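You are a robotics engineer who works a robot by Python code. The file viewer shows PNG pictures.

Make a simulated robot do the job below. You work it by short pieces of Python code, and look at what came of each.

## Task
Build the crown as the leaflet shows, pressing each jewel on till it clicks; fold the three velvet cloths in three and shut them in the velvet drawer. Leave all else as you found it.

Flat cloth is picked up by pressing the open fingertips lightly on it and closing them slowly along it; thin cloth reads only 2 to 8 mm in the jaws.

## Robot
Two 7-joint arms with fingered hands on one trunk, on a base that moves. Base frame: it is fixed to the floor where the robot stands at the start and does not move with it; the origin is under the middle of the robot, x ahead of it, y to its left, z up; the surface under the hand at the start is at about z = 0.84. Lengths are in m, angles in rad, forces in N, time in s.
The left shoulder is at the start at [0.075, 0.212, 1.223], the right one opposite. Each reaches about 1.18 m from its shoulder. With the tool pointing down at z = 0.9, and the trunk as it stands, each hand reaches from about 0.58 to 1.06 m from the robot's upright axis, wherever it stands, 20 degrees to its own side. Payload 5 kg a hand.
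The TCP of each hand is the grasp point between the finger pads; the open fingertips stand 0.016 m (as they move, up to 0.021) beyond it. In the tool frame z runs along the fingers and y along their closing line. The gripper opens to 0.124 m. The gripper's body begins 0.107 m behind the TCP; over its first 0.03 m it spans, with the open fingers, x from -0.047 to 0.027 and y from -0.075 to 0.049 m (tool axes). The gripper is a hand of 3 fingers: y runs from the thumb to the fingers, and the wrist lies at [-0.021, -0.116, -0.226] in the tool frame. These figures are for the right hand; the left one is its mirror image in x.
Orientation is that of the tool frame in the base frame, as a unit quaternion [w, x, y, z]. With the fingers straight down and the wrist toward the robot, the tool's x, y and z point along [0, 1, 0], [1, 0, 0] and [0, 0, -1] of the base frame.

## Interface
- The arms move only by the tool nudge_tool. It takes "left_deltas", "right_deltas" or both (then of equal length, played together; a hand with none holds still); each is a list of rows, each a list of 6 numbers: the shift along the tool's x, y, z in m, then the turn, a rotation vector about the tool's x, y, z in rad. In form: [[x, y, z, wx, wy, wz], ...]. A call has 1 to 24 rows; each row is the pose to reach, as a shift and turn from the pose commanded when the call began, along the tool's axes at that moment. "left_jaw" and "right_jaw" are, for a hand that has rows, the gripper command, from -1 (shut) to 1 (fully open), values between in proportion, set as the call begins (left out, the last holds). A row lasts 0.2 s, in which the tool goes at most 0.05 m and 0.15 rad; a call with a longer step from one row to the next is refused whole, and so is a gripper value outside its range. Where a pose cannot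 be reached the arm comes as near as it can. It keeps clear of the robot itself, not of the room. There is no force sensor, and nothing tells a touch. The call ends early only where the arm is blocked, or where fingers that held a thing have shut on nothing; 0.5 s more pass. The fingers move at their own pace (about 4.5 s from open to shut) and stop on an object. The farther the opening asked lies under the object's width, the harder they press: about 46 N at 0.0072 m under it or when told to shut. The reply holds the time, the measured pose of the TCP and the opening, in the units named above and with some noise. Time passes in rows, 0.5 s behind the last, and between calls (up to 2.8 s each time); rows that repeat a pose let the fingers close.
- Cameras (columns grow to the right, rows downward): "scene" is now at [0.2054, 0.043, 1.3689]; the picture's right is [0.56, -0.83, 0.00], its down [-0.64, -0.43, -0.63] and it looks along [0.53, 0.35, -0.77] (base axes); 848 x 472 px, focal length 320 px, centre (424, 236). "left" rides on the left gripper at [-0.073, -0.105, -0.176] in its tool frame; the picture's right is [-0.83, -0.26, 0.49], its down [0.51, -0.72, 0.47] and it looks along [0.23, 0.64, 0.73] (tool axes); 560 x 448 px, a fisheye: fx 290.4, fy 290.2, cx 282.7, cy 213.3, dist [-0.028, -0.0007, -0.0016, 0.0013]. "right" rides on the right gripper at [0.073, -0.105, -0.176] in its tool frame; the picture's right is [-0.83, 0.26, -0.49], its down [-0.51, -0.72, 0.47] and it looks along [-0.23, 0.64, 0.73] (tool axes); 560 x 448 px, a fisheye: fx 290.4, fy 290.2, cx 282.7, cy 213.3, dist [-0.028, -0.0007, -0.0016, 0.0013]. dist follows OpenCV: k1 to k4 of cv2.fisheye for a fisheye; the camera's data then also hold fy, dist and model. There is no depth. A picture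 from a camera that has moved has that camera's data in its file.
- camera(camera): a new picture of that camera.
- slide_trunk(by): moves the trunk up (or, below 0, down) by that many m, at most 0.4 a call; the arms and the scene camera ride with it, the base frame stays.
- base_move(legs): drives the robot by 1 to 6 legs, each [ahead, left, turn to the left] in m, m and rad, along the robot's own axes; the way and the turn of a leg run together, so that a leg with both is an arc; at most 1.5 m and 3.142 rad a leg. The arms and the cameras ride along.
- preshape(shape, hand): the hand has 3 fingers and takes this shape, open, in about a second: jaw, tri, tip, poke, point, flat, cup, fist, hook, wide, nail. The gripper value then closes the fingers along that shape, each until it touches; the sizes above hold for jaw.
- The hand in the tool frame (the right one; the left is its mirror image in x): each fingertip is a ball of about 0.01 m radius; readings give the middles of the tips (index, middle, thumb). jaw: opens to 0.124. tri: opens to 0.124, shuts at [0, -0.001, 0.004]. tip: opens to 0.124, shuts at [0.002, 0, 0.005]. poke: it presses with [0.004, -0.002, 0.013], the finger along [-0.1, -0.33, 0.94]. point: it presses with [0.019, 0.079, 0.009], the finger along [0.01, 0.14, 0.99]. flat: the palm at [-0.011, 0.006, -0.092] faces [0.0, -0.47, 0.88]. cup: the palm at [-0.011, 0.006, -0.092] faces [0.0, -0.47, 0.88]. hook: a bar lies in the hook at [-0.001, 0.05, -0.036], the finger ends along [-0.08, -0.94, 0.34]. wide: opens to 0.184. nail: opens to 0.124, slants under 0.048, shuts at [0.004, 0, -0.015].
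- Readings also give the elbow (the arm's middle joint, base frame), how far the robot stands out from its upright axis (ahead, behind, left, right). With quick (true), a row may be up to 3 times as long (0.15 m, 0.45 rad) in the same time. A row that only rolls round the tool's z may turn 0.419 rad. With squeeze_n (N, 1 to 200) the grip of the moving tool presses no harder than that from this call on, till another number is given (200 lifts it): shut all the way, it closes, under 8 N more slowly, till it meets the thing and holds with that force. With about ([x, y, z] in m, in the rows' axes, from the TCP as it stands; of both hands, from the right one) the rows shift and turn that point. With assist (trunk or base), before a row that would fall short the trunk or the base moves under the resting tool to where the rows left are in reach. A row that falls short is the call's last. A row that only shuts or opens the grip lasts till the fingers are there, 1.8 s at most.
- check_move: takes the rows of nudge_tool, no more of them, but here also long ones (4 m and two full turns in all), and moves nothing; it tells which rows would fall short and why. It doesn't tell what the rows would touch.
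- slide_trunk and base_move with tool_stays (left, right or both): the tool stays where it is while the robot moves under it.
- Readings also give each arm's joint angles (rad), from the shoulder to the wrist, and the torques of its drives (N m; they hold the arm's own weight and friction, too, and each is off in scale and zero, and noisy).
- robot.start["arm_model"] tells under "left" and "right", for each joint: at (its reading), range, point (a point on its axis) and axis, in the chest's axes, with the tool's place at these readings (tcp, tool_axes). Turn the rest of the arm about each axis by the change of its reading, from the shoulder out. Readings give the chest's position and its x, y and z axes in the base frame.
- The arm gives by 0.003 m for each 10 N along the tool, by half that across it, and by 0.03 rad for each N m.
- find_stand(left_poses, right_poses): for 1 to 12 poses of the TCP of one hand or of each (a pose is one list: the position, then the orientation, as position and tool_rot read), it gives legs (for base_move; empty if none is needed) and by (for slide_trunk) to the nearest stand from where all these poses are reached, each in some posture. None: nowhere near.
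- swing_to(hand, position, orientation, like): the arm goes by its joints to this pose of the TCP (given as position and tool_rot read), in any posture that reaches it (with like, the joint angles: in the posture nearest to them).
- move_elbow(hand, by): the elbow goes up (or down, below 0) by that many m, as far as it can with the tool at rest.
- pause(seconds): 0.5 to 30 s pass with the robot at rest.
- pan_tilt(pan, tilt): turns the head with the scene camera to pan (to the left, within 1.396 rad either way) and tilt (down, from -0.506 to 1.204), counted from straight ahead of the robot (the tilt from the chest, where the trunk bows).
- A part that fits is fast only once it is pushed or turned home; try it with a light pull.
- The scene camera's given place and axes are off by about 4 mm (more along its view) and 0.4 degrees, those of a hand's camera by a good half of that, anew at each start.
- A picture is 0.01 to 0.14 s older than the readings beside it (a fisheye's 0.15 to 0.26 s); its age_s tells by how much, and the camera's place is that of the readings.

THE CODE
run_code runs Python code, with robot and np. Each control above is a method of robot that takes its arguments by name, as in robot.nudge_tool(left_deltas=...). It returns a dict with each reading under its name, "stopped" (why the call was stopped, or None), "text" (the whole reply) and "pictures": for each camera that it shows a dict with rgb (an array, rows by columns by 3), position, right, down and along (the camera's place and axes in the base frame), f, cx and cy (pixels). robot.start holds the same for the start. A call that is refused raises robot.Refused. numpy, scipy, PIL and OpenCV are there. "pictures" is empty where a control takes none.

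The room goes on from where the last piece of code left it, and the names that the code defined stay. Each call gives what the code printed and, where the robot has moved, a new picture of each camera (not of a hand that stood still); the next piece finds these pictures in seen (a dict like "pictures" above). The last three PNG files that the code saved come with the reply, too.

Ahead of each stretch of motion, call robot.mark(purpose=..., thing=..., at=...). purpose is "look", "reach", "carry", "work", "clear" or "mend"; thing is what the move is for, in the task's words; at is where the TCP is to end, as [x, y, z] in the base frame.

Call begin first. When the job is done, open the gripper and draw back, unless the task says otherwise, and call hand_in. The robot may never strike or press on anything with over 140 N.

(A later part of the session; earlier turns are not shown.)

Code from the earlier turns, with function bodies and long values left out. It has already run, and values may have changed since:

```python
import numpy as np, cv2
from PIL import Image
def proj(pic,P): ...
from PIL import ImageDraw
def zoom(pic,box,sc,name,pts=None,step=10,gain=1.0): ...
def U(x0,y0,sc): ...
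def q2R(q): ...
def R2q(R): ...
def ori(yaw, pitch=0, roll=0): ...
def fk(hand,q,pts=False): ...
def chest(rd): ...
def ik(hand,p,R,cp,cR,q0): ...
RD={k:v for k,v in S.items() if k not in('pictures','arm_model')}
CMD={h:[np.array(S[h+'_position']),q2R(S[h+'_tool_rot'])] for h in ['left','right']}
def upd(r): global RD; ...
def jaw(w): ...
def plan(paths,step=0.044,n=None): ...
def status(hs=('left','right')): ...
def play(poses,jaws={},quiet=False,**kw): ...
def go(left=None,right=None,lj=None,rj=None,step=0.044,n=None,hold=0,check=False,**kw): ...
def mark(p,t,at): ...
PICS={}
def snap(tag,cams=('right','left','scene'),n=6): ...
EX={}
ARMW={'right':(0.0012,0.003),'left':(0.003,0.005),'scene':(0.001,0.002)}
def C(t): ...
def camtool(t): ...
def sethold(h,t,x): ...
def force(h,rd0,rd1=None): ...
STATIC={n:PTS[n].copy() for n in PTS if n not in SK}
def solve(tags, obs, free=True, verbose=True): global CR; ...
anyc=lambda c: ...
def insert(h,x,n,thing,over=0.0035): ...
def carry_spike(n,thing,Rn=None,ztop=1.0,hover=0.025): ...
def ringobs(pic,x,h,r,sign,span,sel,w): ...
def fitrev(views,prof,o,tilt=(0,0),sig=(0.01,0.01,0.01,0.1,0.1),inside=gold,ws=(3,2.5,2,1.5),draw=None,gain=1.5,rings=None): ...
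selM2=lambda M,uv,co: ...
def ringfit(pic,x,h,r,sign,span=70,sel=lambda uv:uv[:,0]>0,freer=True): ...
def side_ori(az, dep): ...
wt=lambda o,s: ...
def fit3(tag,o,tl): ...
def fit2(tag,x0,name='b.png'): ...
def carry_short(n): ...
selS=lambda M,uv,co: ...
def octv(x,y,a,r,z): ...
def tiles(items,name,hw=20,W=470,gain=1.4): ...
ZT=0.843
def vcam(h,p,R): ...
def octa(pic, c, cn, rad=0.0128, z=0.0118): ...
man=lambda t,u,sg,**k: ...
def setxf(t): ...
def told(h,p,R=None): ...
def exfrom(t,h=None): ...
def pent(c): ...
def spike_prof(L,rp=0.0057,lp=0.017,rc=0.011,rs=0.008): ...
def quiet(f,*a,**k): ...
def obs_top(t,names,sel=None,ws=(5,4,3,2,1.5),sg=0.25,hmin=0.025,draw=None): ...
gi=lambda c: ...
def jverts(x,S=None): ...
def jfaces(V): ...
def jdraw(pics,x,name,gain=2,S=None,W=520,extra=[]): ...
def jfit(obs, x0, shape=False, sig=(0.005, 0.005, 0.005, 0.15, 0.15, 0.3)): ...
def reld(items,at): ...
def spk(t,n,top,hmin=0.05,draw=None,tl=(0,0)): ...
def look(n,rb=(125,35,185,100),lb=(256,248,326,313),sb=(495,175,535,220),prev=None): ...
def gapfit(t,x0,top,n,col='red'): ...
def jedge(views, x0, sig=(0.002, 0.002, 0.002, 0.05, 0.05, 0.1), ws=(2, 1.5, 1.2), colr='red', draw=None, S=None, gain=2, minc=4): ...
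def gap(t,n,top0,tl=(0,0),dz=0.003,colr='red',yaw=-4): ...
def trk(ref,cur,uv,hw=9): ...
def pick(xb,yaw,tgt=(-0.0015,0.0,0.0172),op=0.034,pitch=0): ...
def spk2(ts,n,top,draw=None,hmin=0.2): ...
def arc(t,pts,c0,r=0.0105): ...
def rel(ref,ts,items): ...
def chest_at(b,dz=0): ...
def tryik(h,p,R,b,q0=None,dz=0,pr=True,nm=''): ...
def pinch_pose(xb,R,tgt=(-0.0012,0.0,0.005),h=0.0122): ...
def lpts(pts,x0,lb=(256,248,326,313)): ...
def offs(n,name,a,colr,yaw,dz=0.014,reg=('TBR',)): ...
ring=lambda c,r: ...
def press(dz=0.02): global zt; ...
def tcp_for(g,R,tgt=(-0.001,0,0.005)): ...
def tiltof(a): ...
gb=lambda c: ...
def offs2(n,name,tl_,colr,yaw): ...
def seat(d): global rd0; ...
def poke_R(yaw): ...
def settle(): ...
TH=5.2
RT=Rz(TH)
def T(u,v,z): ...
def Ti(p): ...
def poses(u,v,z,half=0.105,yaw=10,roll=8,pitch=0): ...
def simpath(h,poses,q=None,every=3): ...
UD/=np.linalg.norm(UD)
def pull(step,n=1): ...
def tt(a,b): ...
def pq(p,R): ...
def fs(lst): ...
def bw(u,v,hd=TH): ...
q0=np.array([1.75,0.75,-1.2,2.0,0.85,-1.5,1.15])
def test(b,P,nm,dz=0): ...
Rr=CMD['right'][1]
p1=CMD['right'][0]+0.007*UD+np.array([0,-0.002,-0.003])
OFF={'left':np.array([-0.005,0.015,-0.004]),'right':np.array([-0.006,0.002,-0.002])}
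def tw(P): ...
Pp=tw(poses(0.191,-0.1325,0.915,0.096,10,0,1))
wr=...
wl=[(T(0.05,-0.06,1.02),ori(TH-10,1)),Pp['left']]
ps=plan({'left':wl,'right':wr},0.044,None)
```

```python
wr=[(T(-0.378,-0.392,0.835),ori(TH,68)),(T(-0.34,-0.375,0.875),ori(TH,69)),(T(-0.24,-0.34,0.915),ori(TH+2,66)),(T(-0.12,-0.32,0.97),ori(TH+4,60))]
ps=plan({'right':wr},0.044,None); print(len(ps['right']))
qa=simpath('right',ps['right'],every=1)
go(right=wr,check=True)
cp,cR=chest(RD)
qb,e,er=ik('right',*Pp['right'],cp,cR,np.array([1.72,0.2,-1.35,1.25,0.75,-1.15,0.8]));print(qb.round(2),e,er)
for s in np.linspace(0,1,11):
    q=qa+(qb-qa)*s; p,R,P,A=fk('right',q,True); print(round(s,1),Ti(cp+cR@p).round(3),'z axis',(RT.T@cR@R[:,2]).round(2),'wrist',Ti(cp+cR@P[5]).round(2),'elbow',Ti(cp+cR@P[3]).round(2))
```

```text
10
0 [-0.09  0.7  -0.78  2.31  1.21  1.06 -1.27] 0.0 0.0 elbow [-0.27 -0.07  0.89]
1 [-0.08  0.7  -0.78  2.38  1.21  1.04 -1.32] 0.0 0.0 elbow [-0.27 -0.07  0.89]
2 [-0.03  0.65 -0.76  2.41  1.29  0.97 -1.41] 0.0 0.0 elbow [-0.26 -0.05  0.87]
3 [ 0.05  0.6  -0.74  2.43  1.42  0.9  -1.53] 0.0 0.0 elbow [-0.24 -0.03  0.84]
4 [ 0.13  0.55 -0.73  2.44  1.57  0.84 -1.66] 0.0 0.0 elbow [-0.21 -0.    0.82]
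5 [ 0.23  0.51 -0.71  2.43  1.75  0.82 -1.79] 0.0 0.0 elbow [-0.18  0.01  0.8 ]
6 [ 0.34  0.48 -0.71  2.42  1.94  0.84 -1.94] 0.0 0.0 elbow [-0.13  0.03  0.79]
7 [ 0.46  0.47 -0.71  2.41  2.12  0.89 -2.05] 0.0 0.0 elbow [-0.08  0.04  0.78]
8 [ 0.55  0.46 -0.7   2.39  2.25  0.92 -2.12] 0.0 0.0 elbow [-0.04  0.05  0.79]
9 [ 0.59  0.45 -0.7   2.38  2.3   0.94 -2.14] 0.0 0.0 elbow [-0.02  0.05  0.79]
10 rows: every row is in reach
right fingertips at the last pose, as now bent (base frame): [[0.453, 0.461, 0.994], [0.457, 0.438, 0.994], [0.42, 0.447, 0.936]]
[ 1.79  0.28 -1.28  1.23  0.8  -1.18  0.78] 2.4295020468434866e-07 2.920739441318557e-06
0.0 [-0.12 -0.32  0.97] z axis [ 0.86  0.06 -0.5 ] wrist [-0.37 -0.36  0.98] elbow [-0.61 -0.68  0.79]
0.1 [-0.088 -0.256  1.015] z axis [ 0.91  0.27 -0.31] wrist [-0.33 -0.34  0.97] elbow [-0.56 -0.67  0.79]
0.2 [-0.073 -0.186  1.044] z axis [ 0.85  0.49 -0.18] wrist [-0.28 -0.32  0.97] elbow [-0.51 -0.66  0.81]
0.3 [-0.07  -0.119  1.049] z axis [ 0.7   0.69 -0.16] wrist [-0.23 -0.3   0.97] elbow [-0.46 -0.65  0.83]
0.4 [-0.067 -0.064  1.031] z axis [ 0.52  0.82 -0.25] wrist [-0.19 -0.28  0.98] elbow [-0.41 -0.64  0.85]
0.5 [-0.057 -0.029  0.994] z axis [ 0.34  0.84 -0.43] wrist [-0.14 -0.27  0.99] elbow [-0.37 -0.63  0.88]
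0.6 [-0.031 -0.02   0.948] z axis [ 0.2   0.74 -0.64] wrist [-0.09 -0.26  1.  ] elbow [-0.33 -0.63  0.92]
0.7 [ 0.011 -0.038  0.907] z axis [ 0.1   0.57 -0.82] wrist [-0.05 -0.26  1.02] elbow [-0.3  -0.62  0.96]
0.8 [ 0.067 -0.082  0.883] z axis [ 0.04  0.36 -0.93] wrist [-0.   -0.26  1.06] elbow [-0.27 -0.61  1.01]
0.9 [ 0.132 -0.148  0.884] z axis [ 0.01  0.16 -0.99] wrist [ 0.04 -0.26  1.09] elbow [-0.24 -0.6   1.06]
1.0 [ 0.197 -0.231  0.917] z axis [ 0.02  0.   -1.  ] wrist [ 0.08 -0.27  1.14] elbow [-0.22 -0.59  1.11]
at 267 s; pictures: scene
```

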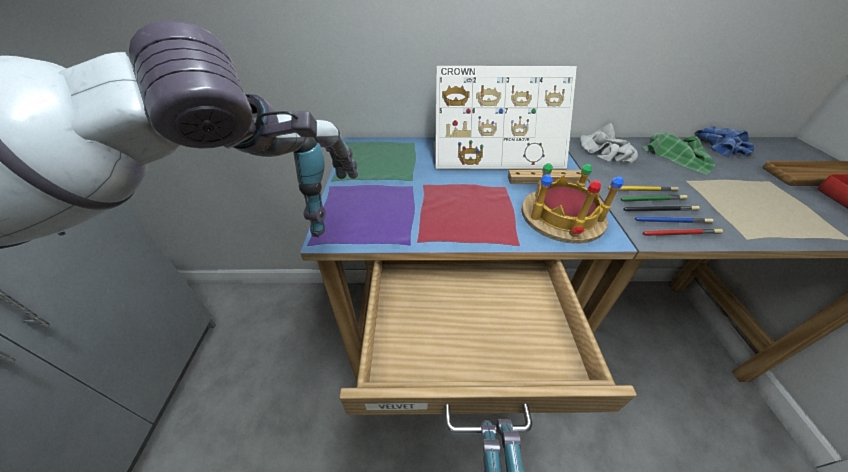

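```python
wr=[(T(-0.378,-0.395,0.835),ori(TH,68)),(T(-0.34,-0.39,0.875),ori(TH,69)),(T(-0.23,-0.39,0.93),ori(TH+8,68))]
ps=plan({'right':wr},0.044,None); print(len(ps['right']))
qa=simpath('right',ps['right'],every=2)
go(right=wr,check=True)
for Pm in [(T(0.03,-0.33,1.0),ori(TH+10,10)),(T(0.12,-0.27,0.99),ori(TH+10,5))]:
    qb,e,er=ik('right',*Pm,cp,cR,np.array([1.72,0.5,-1.35,1.7,0.75,-1.25,0.9]));print(qb.round(2),e,er)
    for s in np.linspace(0,1,9):
        q=qa+(qb-qa)*s; p,R,P,A=fk('right',q,True); print(round(s,1),Ti(cp+cR@p).round(3),'z axis',(RT.T@cR@R[:,2]).round(2),'wrist',Ti(cp+cR@P[5]).round(2),'elbow',Ti(cp+cR@P[3]).round(2))
print(Ti(RD['left_position']))
```

```text
7
0 [-0.09  0.7  -0.78  2.31  1.21  1.06 -1.27] 0.0 0.0 elbow [-0.27 -0.07  0.89]
2 [-0.03  0.69 -0.74  2.42  1.3   0.98 -1.39] 0.0 0.0 elbow [-0.26 -0.07  0.88]
4 [ 0.16  0.74 -0.71  2.46  1.58  0.88 -1.5 ] 2.0 0.7 elbow [-0.18 -0.08  0.87]
6 [ 0.28  0.79 -0.7   2.46  1.77  0.85 -1.55] 0.0 0.0 elbow [-0.13 -0.09  0.87]
7 rows: every row is in reach
right fingertips at the last pose, as now bent (base frame): [[0.345, 0.382, 0.957], [0.351, 0.359, 0.957], [0.322, 0.368, 0.895]]
[ 1.77  0.69 -1.25  1.97  0.7  -1.34  1.05] 1.2395842427389812e-06 8.310082288993404e-06
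0.0 [-0.23 -0.39  0.93] z axis [ 0.92  0.13 -0.37] wrist [-0.48 -0.45  0.91] elbow [-0.73 -0.81  0.87]
0.1 [-0.217 -0.3    0.973] z axis [ 0.84  0.48 -0.24] wrist [-0.42 -0.44  0.91] elbow [-0.66 -0.81  0.86]
0.2 [-0.223 -0.226  0.987] z axis [ 0.63  0.73 -0.25] wrist [-0.37 -0.42  0.93] elbow [-0.6  -0.8   0.87]
0.4 [-0.227 -0.178  0.974] z axis [ 0.39  0.83 -0.39] wrist [-0.32 -0.41  0.95] elbow [-0.53 -0.8   0.88]
0.5 [-0.214 -0.16   0.946] z axis [ 0.2   0.77 -0.6 ] wrist [-0.27 -0.4   0.99] elbow [-0.47 -0.79  0.91]
0.6 [-0.176 -0.17   0.92 ] z axis [ 0.1  0.6 -0.8] wrist [-0.22 -0.4   1.03] elbow [-0.42 -0.79  0.95]
0.8 [-0.116 -0.206  0.913] z axis [ 0.07  0.38 -0.92] wrist [-0.18 -0.39  1.08] elbow [-0.37 -0.78  1.  ]
0.9 [-0.042 -0.261  0.938] z axis [ 0.09  0.18 -0.98] wrist [-0.15 -0.38  1.14] elbow [-0.33 -0.78  1.05]
1.0 [ 0.03 -0.33  1.  ] z axis [ 0.17  0.03 -0.98] wrist [-0.12 -0.38  1.2 ] elbow [-0.3  -0.77  1.12]
[ 1.83  0.48 -1.27  1.61  0.79 -1.3   0.92] 3.800563798990136e-07 3.858215784275679e-06
0.0 [-0.23 -0.39  0.93] z axis [ 0.92  0.13 -0.37] wrist [-0.48 -0.45  0.91] elbow [-0.73 -0.81  0.87]
0.1 [-0.202 -0.3    0.953] z axis [ 0.85  0.45 -0.26] wrist [-0.41 -0.43  0.9 ] elbow [-0.66 -0.8   0.85]
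0.2 [-0.188 -0.222  0.956] z axis [ 0.66  0.7  -0.27] wrist [-0.35 -0.41  0.91] elbow [-0.59 -0.78  0.85]
0.4 [-0.173 -0.164  0.939] z axis [ 0.43  0.81 -0.4 ] wrist [-0.28 -0.39  0.92] elbow [-0.52 -0.76  0.86]
0.5 [-0.145 -0.135  0.912] z axis [ 0.23  0.76 -0.6 ] wrist [-0.22 -0.38  0.95] elbow [-0.45 -0.75  0.89]
0.6 [-0.098 -0.134  0.89 ] z axis [ 0.1   0.6  -0.79] wrist [-0.15 -0.36  1.  ] elbow [-0.38 -0.73  0.93]
0.8 [-0.032 -0.16   0.889] z axis [ 0.04  0.39 -0.92] wrist [-0.1  -0.34  1.05] elbow [-0.33 -0.71  0.99]
0.9 [ 0.045 -0.207  0.919] z axis [ 0.04  0.18 -0.98] wrist [-0.05 -0.33  1.12] elbow [-0.28 -0.7   1.05]
1.0 [ 0.12 -0.27  0.99] z axis [ 0.09  0.02 -1.  ] wrist [-0.01 -0.31  1.2 ] elbow [-0.25 -0.68  1.13]
[-0.0875 -0.1476  1.0706]
at 269 s; pictures: scene
```

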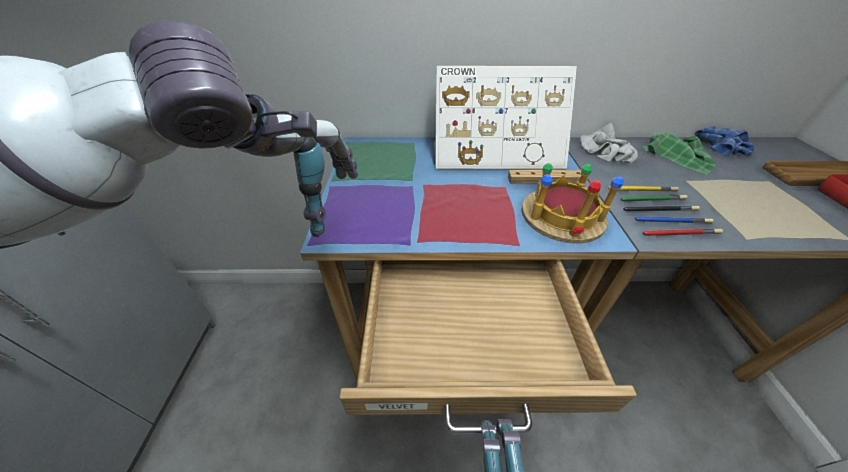

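```python
Pp=tw(poses(0.191,-0.1325,0.915,0.096,10,0,1))
mark('reach','purple velvet cloth',Pp['right'][0]-[0,0,0.057])
wl=[(T(0.06,-0.07,1.02),ori(TH-10,1)),Pp['left']]
go(left=wl,right=wr,lj=jaw(0.056),rj=jaw(0.056))
print(RD['right_joint angles'],RD['right_elbow'],RD['left_elbow'])
```

```text
t 272.2
left pos [0.722  0.7456 0.9175] err mm [ 2.478 -0.861 -1.5  ] rot err deg [-0.11  0.36  0.02] open 0.0543
right pos [0.331  0.3702 0.9274] err mm [ 3.7067 -1.0596 -2.6   ] rot err deg [0.12 0.07 0.11] open 0.0547
[0.213, 0.714, -0.599, 2.452, 1.766, 0.747, -1.567] [-0.16, -0.0712, 0.8539] [0.2062, 0.9669, 1.1239]
at 272 s; pictures: scene, right, left
```

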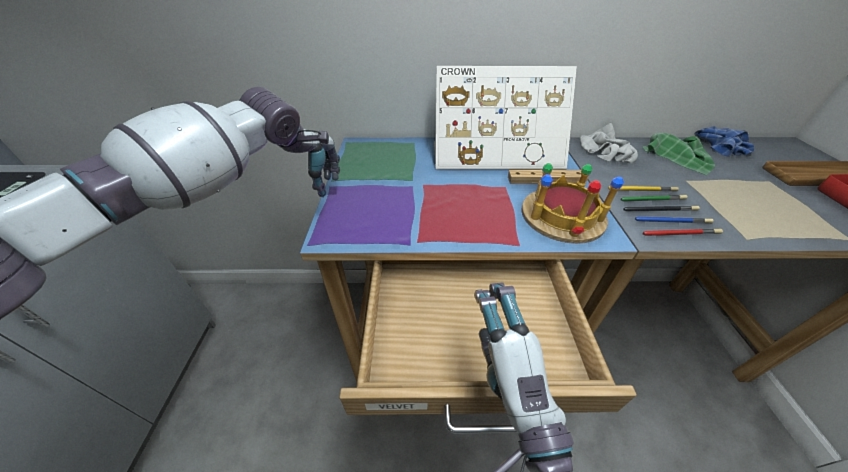

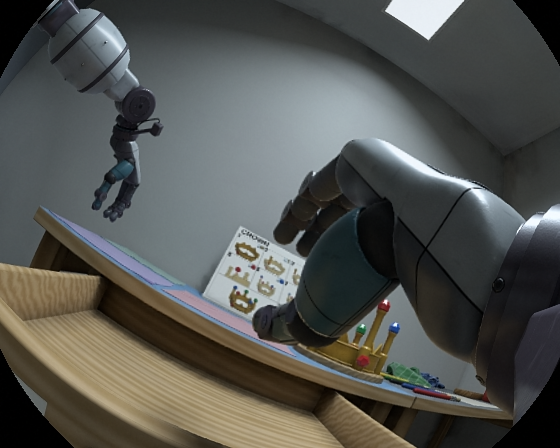

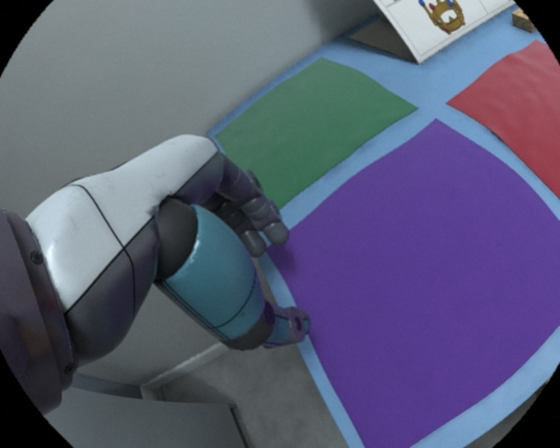

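```python
snap(96)
Pm=(T(0.03,-0.33,1.0),ori(TH+10,10))
r=robot.swing_to(hand='right',position=[float(x) for x in Pm[0]],orientation=[float(x) for x in R2q(Pm[1])],like=[1.77,0.69,-1.25,1.97,0.7,-1.34,1.05]); upd(r)
print(r['stopped'],RD['right_joint angles'],RD['right_elbow'],RD['right_position'])
CMD['right']=[Pm[0].copy(),Pm[1]]
status()
if r['stopped'] is None and np.linalg.norm(np.array(RD['right_position'])-Pm[0])<0.01:
    go(right=[(T(0.14,-0.25,0.96),ori(TH+10,3)),Pp['right']])
    settle(); snap(97)
    print(RD['right_joint angles'],RD['right_elbow'])
```

```text
None [1.724, 0.682, -1.194, 1.963, 0.688, -1.368, 1.016] [0.2871, -0.01, 1.104] [0.5809, 0.454, 0.9999]
left pos [0.7221 0.7454 0.9172] err mm [ 2.578 -1.061 -1.8  ] rot err deg [-0.11  0.36  0.02] open 0.0543
right pos [0.5809 0.454  0.9999] err mm [ 0.1147 -0.5771 -0.1   ] rot err deg [-0.2   0.15 -0.13] open 0.0547
t 279.7
right pos [0.7379 0.5687 0.9164] err mm [-0.0235  0.4488 -0.6   ] rot err deg [0.03 0.02 0.01] open 0.0547
[1.773, 0.278, -1.25, 1.229, 0.778, -1.187, 0.764] [0.3501, 0.173, 1.0979]
at 280 s; pictures: scene, right
```

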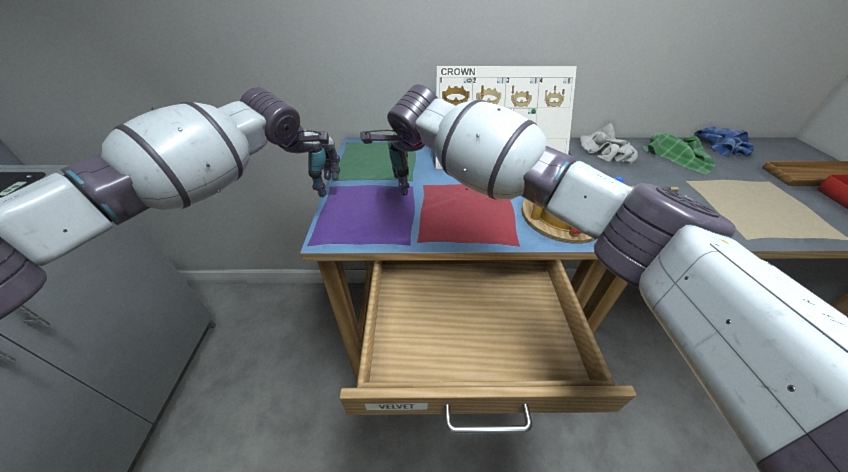

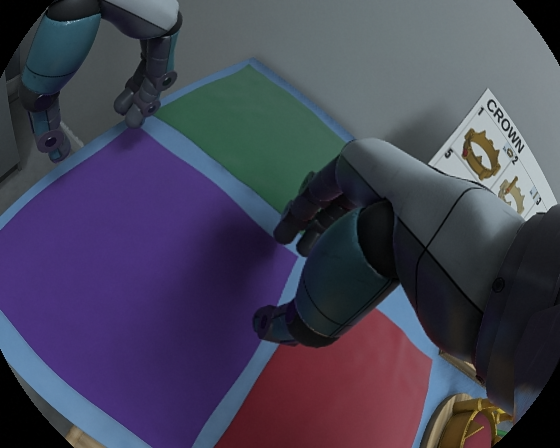

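```python
names=[k+str(i) for k in('red','purple','green') for i in range(4)]+['tc','lbl']
for t,nm in (('l97','a.png'),('r97','b.png')):
    try: exfrom(t)
    except Exception as e: print(e)
    P=C(t); pts=[proj(P,STATIC[n]) for n in names]
    print(t,EX.get(t),{n:np.round(p,1).tolist() for n,p in zip(names,pts)})
    zoom(PICS[t],(0,0,560,448),3,nm,pts=pts,step=20,gain=1.4)
```

```text
l97 [-0.0044  0.0146 -0.0046 -0.0111  0.014   0.0254] {'red0': [659.7, 131.3], 'red1': [600.7, 256.6], 'red2': [441.9, 103.7], 'red3': [533.5, 38.6], 'purple0': [598.0, 277.2], 'purple1': [368.1, 469.2], 'purple2': [259.2, 248.9], 'purple3': [432.0, 117.9], 'green0': [414.5, 108.1], 'green1': [251.6, 233.6], 'green2': [209.4, 136.9], 'green3': [317.1, 56.4], 'tc': [371.8, 489.7], 'lbl': [414.5, 62.0]}
r97 [-0.011   0.0053 -0.0033 -0.0006  0.0085  0.0215] {'red0': [386.8, 512.7], 'red1': [213.4, 461.4], 'red2': [328.8, 265.2], 'red3': [438.8, 360.1], 'purple0': [190.7, 461.3], 'purple1': [-26.7, 261.4], 'purple2': [147.6, 120.7], 'purple3': [309.5, 256.0], 'green0': [316.7, 238.4], 'green1': [161.4, 112.1], 'green2': [257.8, 65.1], 'green3': [359.4, 148.3], 'tc': [-42.1, 272.1], 'lbl': [371.2, 236.5]}
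at 280 s; pictures: a.png, b.png
```

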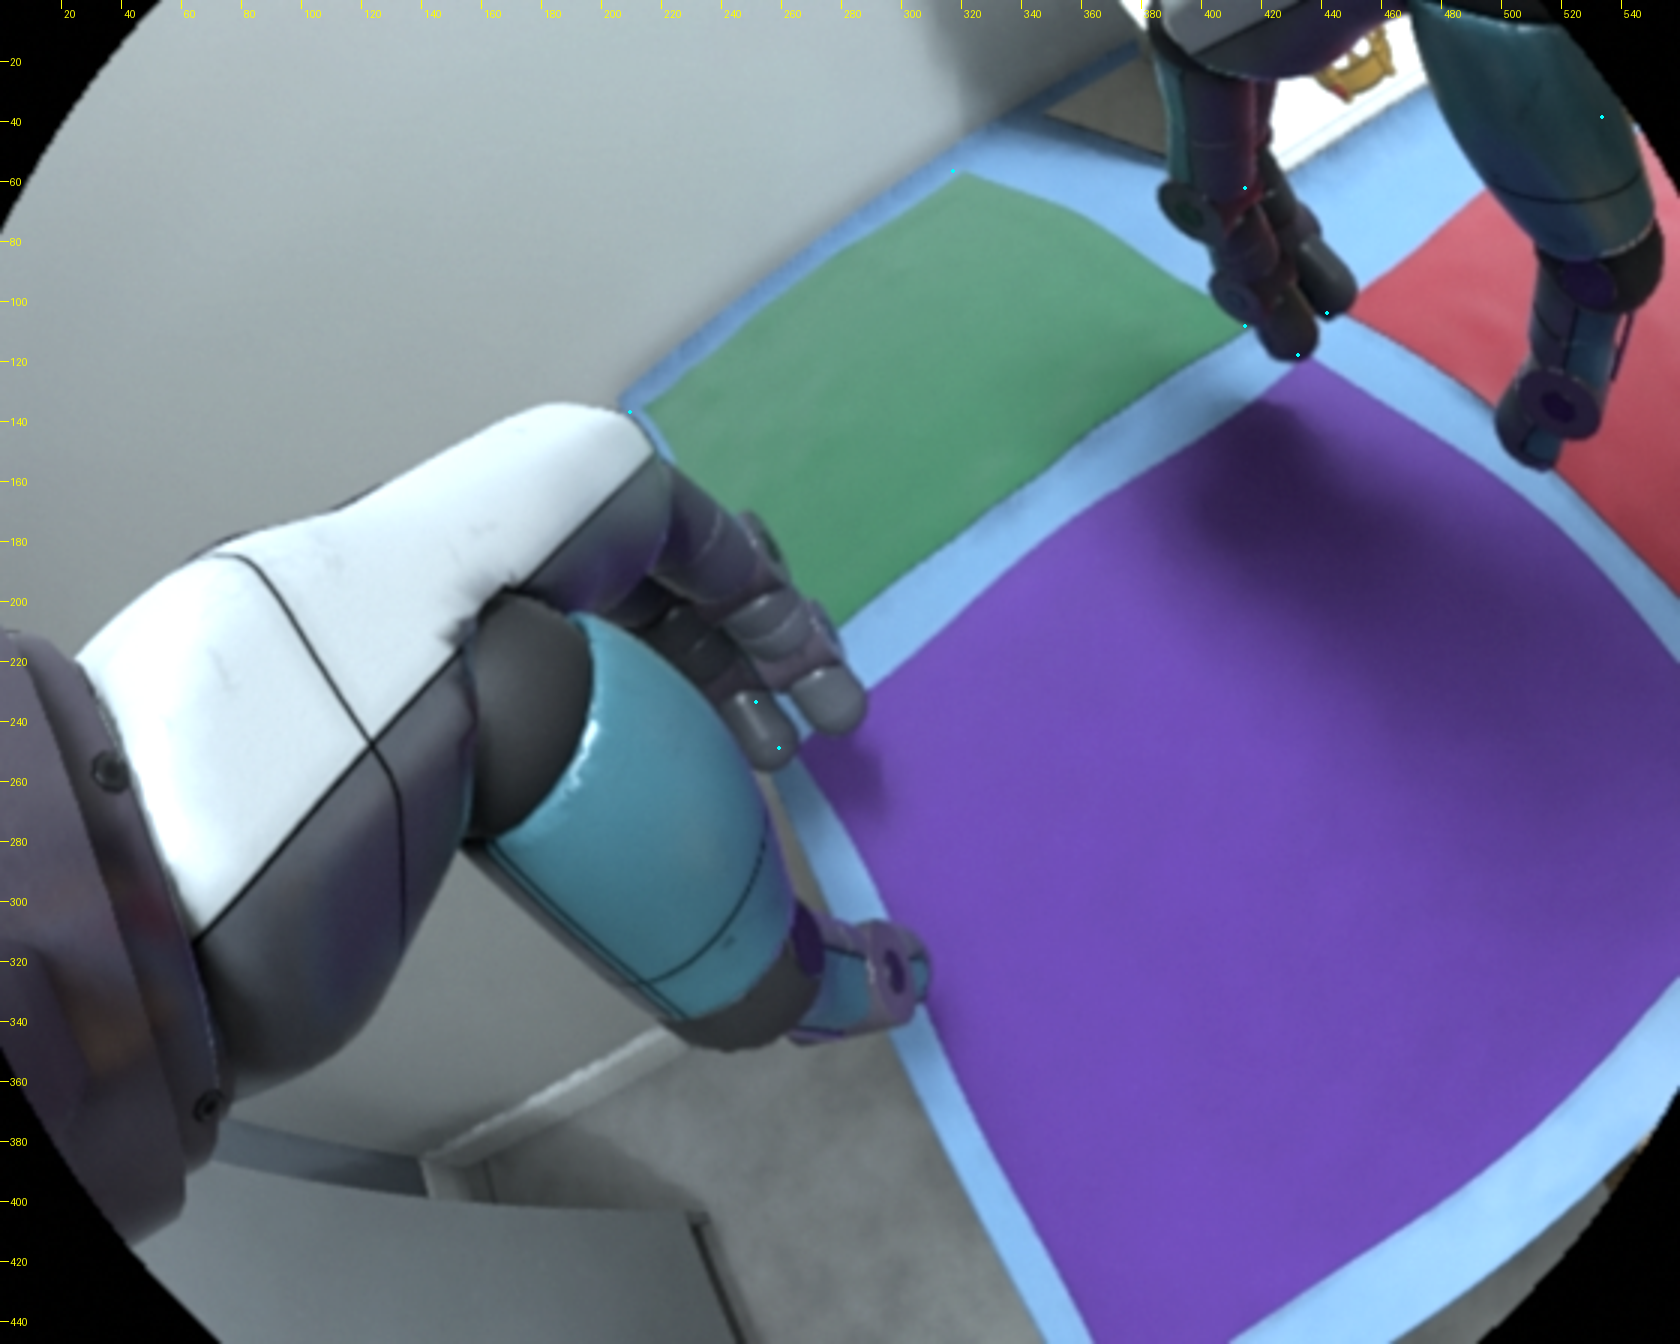

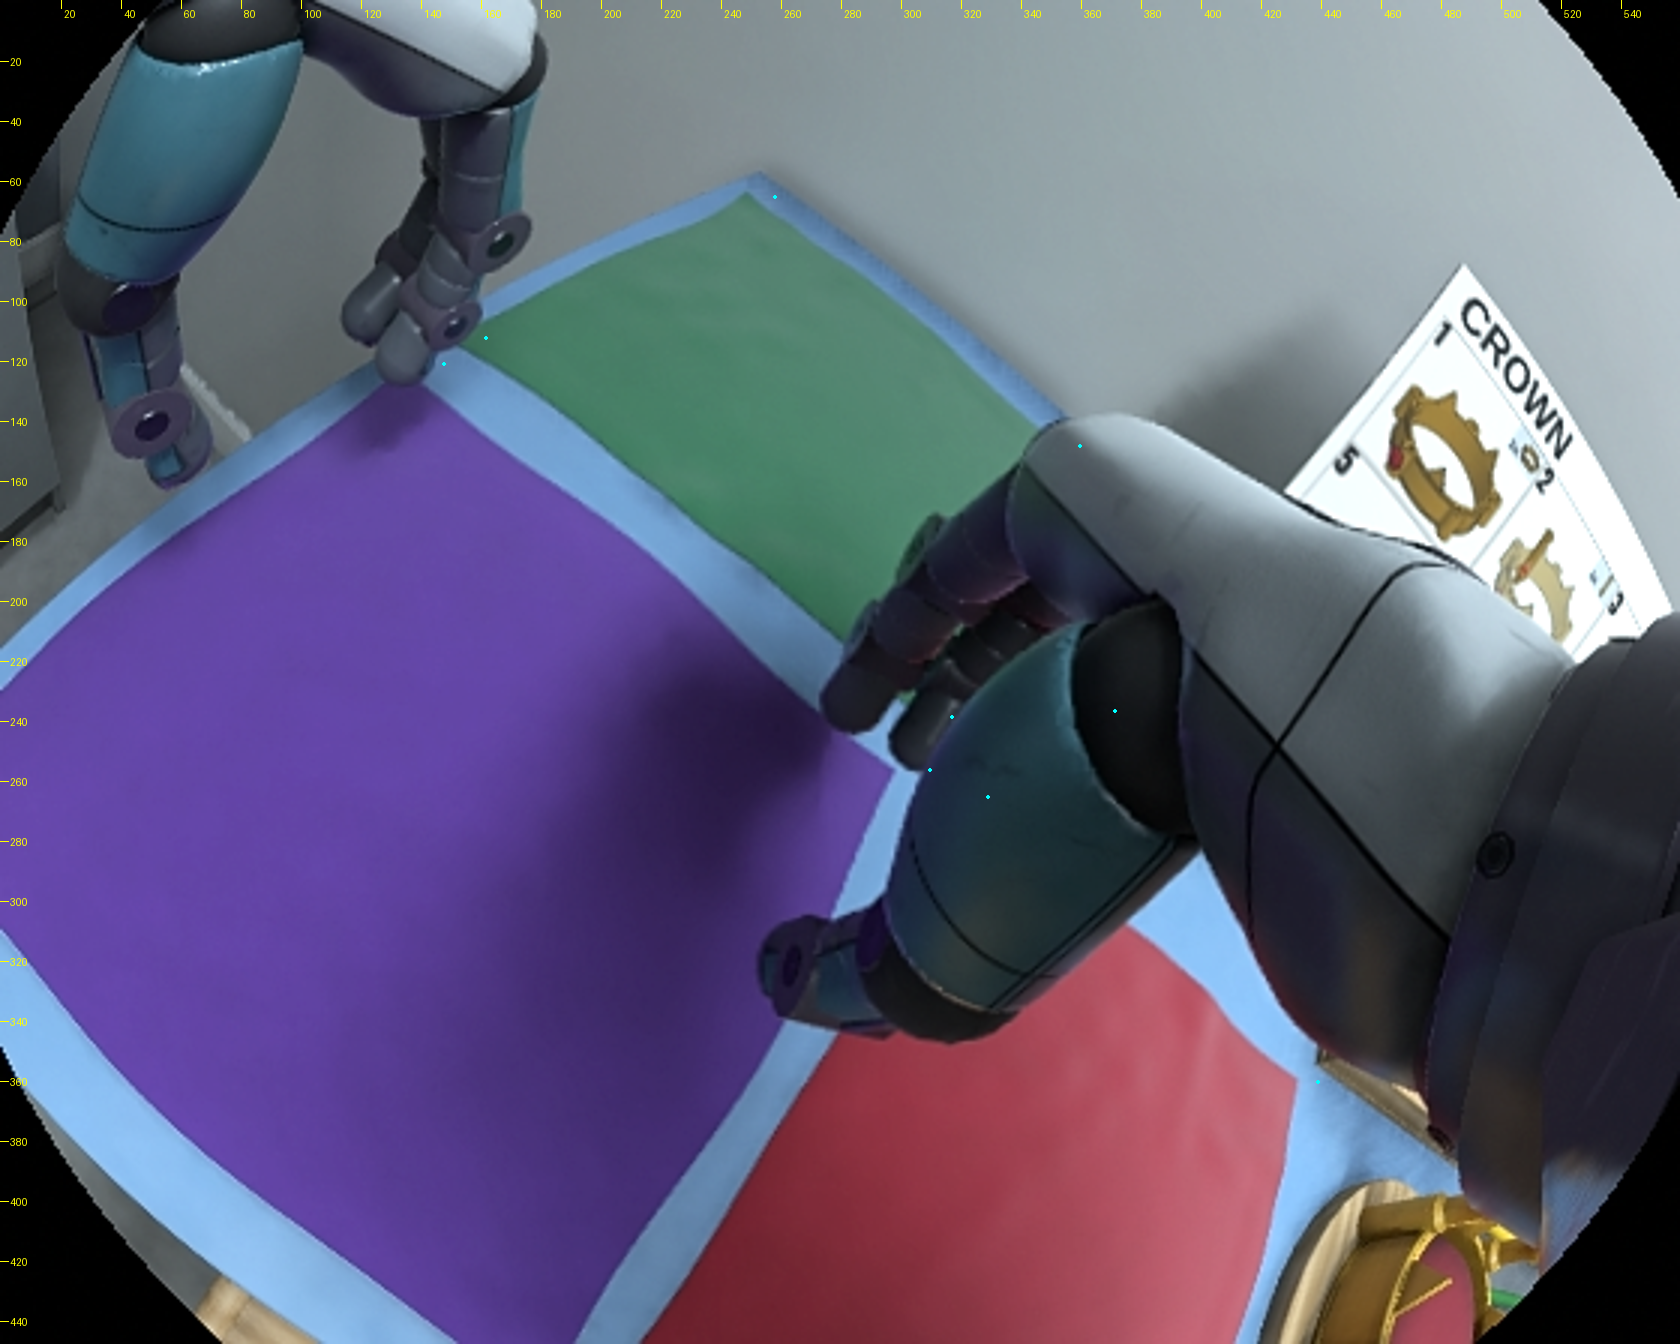

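```python
u=U(0,0,3)
EX['r97']=np.array([-0.006,0.002,-0.002,0,0,0.]);EX['l97']=np.array([-0.005,0.013,-0.004,0,0,0.])
obs=man('r97',u,0.8,purple3=(895,769),green2=(748,192),green1=(456,344),red3=(1297,1078),purple2=(413,378))+man('r97',u,2,purple0=(545,1400))
obs+=man('l97',u,0.8,green3=(961,171),green2=(644,411),purple3=(1306,356),purple2=(797,748),green0=(1253,326),red2=(1346,312))+man('l97',u,2,purple1=(1125,1410))
solve(['r97','l97'],obs,free=False)
print(ARMW, {n:STATIC[n].round(4).tolist() for n in ('purple0','green1')})
for t,h in (('r97','right'),('l97','left')):
    pw,Rw=camtool(t); print(h,'world',Ti(pw).round(4),'world-told',(pw-RD[h+'_position']).round(4),'z axis',(RT.T@Rw[:,2]).round(3), 'tips',[Ti(pw+Rw@np.array(f)).round(4).tolist() for f in RD[h+'_fingertips']])
def orthoT(pic,z,ur,vr,res,name=None,gain=1.0,pts=(),grid=0.05):
    us_=np.arange(ur[1],ur[0],-res); vs=np.arange(vr[1],vr[0],-res)
    V,Uu=np.meshgrid(vs,us_); P=T(0,0,0)+Uu[...,None]*RT[:,0]+V[...,None]*RT[:,1]; P[...,2]=z
    uv=proj(pic,P).astype(np.float32); im=cv2.remap(pic['rgb'],uv[...,0],uv[...,1],cv2.INTER_CUBIC)
    I=Image.fromarray(np.clip(im*float(gain),0,255).astype(np.uint8)); d=ImageDraw.Draw(I)
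    for x in np.arange(np.ceil(ur[0]/grid)*grid,ur[1],grid):
        r=(ur[1]-x)/res; d.text((2,r-5),'%.2f'%x,fill=(255,255,0))
        for y in np.arange(np.ceil(vr[0]/grid)*grid,vr[1],grid):
            c=(vr[1]-y)/res; d.line([c-3,r,c+3,r],fill=(255,255,255)); d.line([c,r-3,c,r+3],fill=(255,255,255))
    for y in np.arange(np.ceil(vr[0]/grid)*grid,vr[1],grid): d.text(((vr[1]-y)/res-12,2),'%.2f'%y,fill=(255,255,0))
    for p in pts:
        r=(ur[1]-p[0])/res;c=(vr[1]-p[1])/res; d.ellipse([c-4,r-4,c+4,r+4],outline=(0,255,255))
    if name: I.save(name)
    return I
tips=[Ti(camtool(t)[0]+camtool(t)[1]@np.array(f)) for t,h in (('r97','right'),('l97','left')) for f in RD[h+'_fingertips']]
ims=[orthoT(P,ZT+0.002,(-0.02,0.32),(-0.3,0.03),0.0006,gain=1.3,pts=tips) for P in (C('l97'),C('r97'),C('s95'))]
Image.fromarray(np.hstack([np.array(i) for i in ims])).save('a.png')
```

```text
crown moved [0. 0. 0.] ex {'r97': [-5.5, 1.4, 2.9, -4.6, 5.5, 4.2], 'l97': [-4.5, 16.2, -1.8, -0.6, 10.2, 27.2]}
res [('r97', 'purple3', [1.1, 0.4]), ('r97', 'green2', [-0.3, 1.2]), ('r97', 'green1', [-0.6, 0.1]), ('r97', 'purple2', [-0.1, -2.3]), ('r97', 'purple0', [0.7, -5.8]), ('l97', 'green3', [0.5, 0.1]), ('l97', 'green2', [-0.6, 0.9]), ('l97', 'purple3', [0.8, -0.3]), ('l97', 'green0', [1.0, -0.1]), ('l97', 'red2', [-2.9, 0.1]), ('l97', 'purple1', [-0.5, -2.5])]
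{'right': (0.004, 0.008), 'left': (0.012, 0.015), 'scene': (0.004, 0.006)} {'purple0': [0.566, 0.528, 0.844], 'green1': [0.819, 0.799, 0.844]}
right world [ 0.1906 -0.2291  0.9187] world-told [-0.0063  0.0011  0.0024] z axis [ 0.015  0.001 -1.   ] tips [[0.227, -0.2136, 0.914], [0.2302, -0.2368, 0.9149], [0.1514, -0.2358, 0.9143]]
left world [ 0.1909 -0.0333  0.9142] world-told [-0.0081  0.0191 -0.0029] z axis [ 0.001 -0.004 -1.   ] tips [[0.2264, -0.0471, 0.9097], [0.2303, -0.0245, 0.9086], [0.152, -0.028, 0.9102]]
at 280 s; pictures: a.png
```

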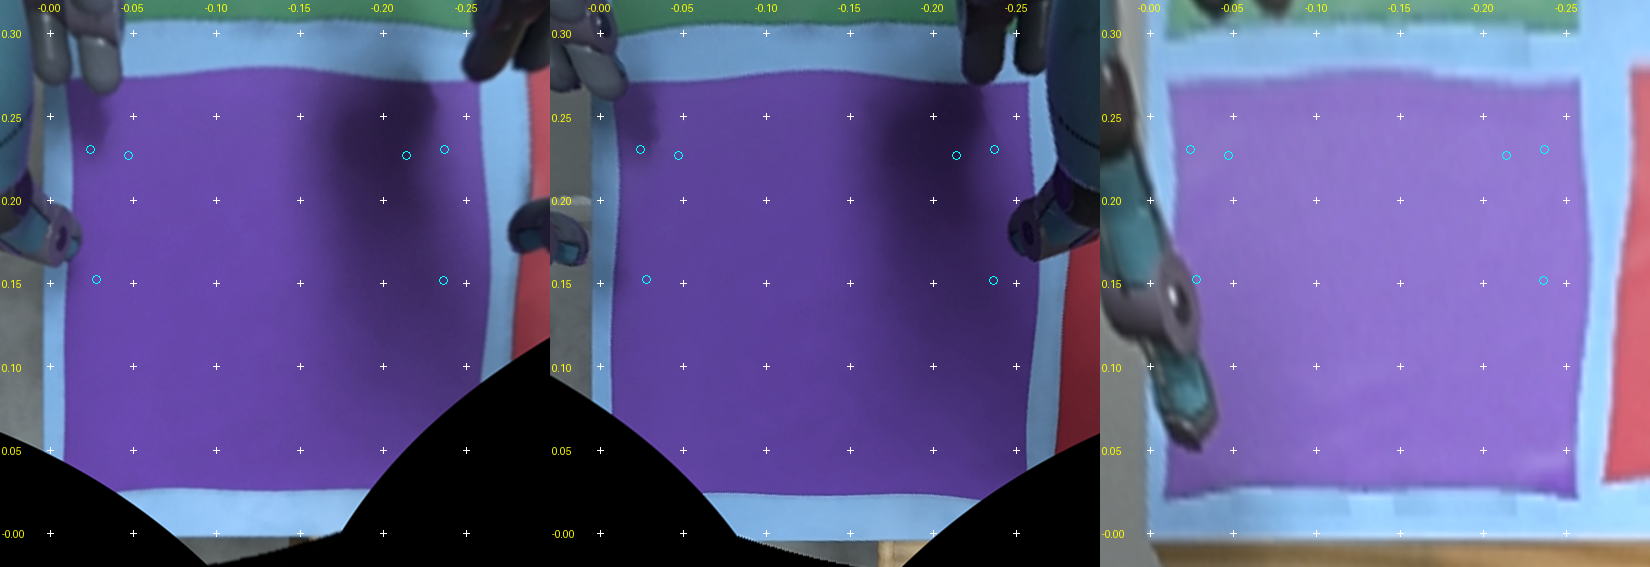

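```python
def wnow(h): return np.array(RD[h+'_position'])+OFF[h]
for t,h in (('r97','right'),('l97','left')): OFF[h]=camtool(t)[0]-np.array(RD[h+'_position'])
LAG={h:np.array(RD[h+'_position'])-CMD[h][0] for h in OFF}; print(LAG)
RL=ori(TH-11,2);RR=ori(TH+10,1.5)
tgt={'left':T(0.192,-0.040,0.866)-OFF['left']-LAG['left']*[1,1,0],'right':T(0.192,-0.232,0.866)-OFF['right']}
go(left=[(tgt['left'],RL)],right=[(tgt['right'],RR)],step=0.018)
rd0=dict(RD); print(RD['left_fingertips'],RD['right_fingertips'])
go(left=[tgt['left']-[0,0,0.008]],right=[tgt['right']-[0,0,0.008]],step=0.004)
for h in OFF: force(h,rd0); print(h,Ti(wnow(h)).round(4),RD[h+'_fingertips'])
```

```text
{'left': array([ 0.0027, -0.001 , -0.0019]), 'right': array([-0.    ,  0.0002, -0.0007])}
t 281.9
left pos [0.7241 0.7387 0.8673] err mm [ 2.8542 -1.2263 -1.614 ] rot err deg [0.12 0.37 0.21] open 0.0547
right pos [0.7394 0.5655 0.8637] err mm [-0.1588 -0.2646  0.0981] rot err deg [ 0.05 -0.05  0.01] open 0.0547
[[-0.0084, 0.0372, 0.0046], [0.0145, 0.0377, 0.0056], [-0.0003, -0.039, 0.0027]] [[0.0088, 0.0385, 0.0053], [-0.0146, 0.0375, 0.0044], [0.0004, -0.0398, 0.0038]]
t 283.2
left pos [0.7234 0.7383 0.8671] err mm [ 2.1542 -1.6263  6.186 ] rot err deg [0.06 0.78 0.21] open 0.054
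right pos [0.7382 0.5661 0.8619] err mm [-1.3588  0.3354  6.2981] rot err deg [0.01 0.27 0.08] open 0.0547
push force on the world ~ [  1.   -0.1 -12.1] dtau [-10.29  -0.52  -6.04  -2.38   0.37  -1.21  -0.16]
left [ 0.1914 -0.0406  0.8642] [[-0.0084, 0.0372, 0.0046], [0.0145, 0.0377, 0.0056], [0.0005, -0.0378, 0.0041]]
push force on the world ~ [  0.9   2.1 -12.4] dtau [-9.9  -0.77 -6.07 -1.93  0.8  -0.69 -0.2 ]
right [ 0.1907 -0.2315  0.8643] [[0.0088, 0.0385, 0.0053], [-0.0146, 0.0375, 0.0044], [-0.0008, -0.0385, 0.0024]]
at 283 s; pictures: scene, right, left
```

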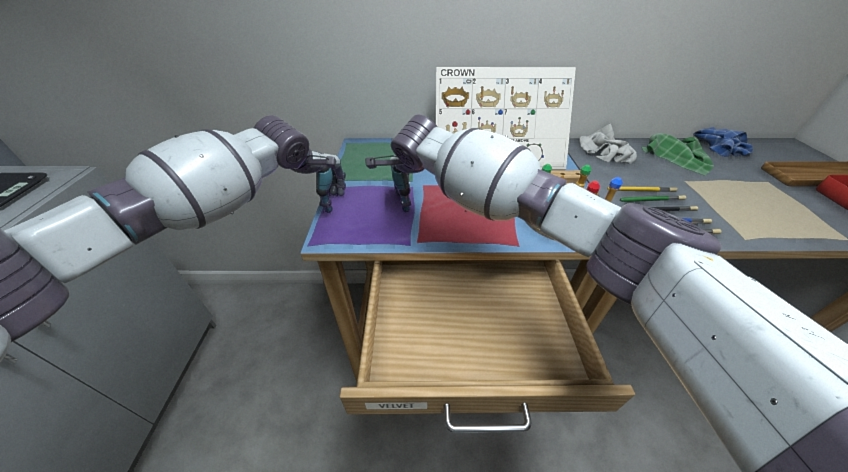

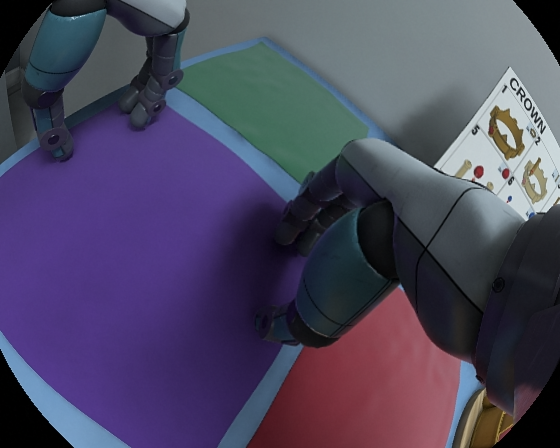

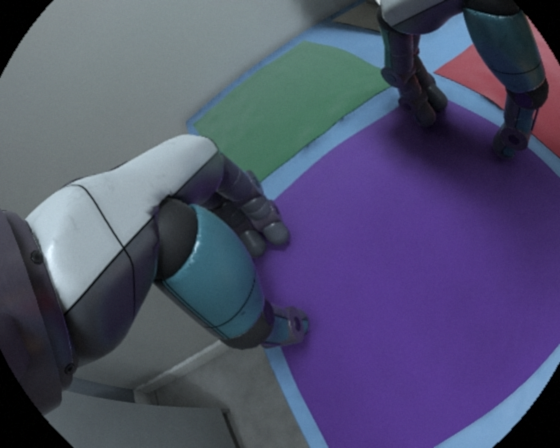

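```python
snap(98)
zoom(l98,(370,60,560,190),8,'a.png',gain=2.2)
zoom(r98,(10,50,200,180),8,'b.png',gain=2.4)
for h in OFF:
    R=q2R(RD[h+'_tool_rot']); print(h,(RT.T@R[:,2]).round(4),[Ti(wnow(h)+R@np.array(f)).round(4).tolist() for f in RD[h+'_fingertips']])
    cp,cR=chest(RD); p,R_,P,A=fk(h,RD[h+'_joint angles'],True); dt=np.array(RD[h+'_joint torques'])-np.array(rd0[h+'_joint torques'])
    for yy in (-0.039,0,0.038):
        J=np.array([cR@np.cross(A[i],p+R_@np.array([0,yy,0.015])-P[i]) for i in range(7)]); print(yy,(J@np.array([0,0,-12.5])).round(2))
    print(dt.round(2))
```

```text
left [ 0.0208 -0.0043 -0.9998] [[0.2265, -0.0558, 0.8604], [0.2313, -0.0335, 0.8594], [0.1545, -0.0331, 0.8593]]
-0.039 [-10.46  -0.08  -6.38  -1.81   0.16  -1.    -0.17]
0 [-10.94  -0.05  -6.74  -1.93   0.36  -1.42  -0.17]
0.038 [-11.41  -0.02  -7.1   -2.05   0.55  -1.84  -0.17]
[-10.29  -0.52  -6.04  -2.38   0.37  -1.21  -0.16]
right [ 0.021   0.0051 -0.9998] [[0.2271, -0.2161, 0.8598], [0.2302, -0.2393, 0.8607], [0.153, -0.2391, 0.8611]]
-0.039 [-10.46   1.09  -5.66  -2.48   0.43  -0.89  -0.17]
0 [-10.94   1.12  -5.87  -2.64   0.73  -1.24  -0.17]
0.038 [-11.41   1.15  -6.07  -2.8    1.03  -1.58  -0.17]
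[-9.9  -0.77 -6.07 -1.93  0.8  -0.69 -0.2 ]
at 283 s; pictures: a.png, b.png
```

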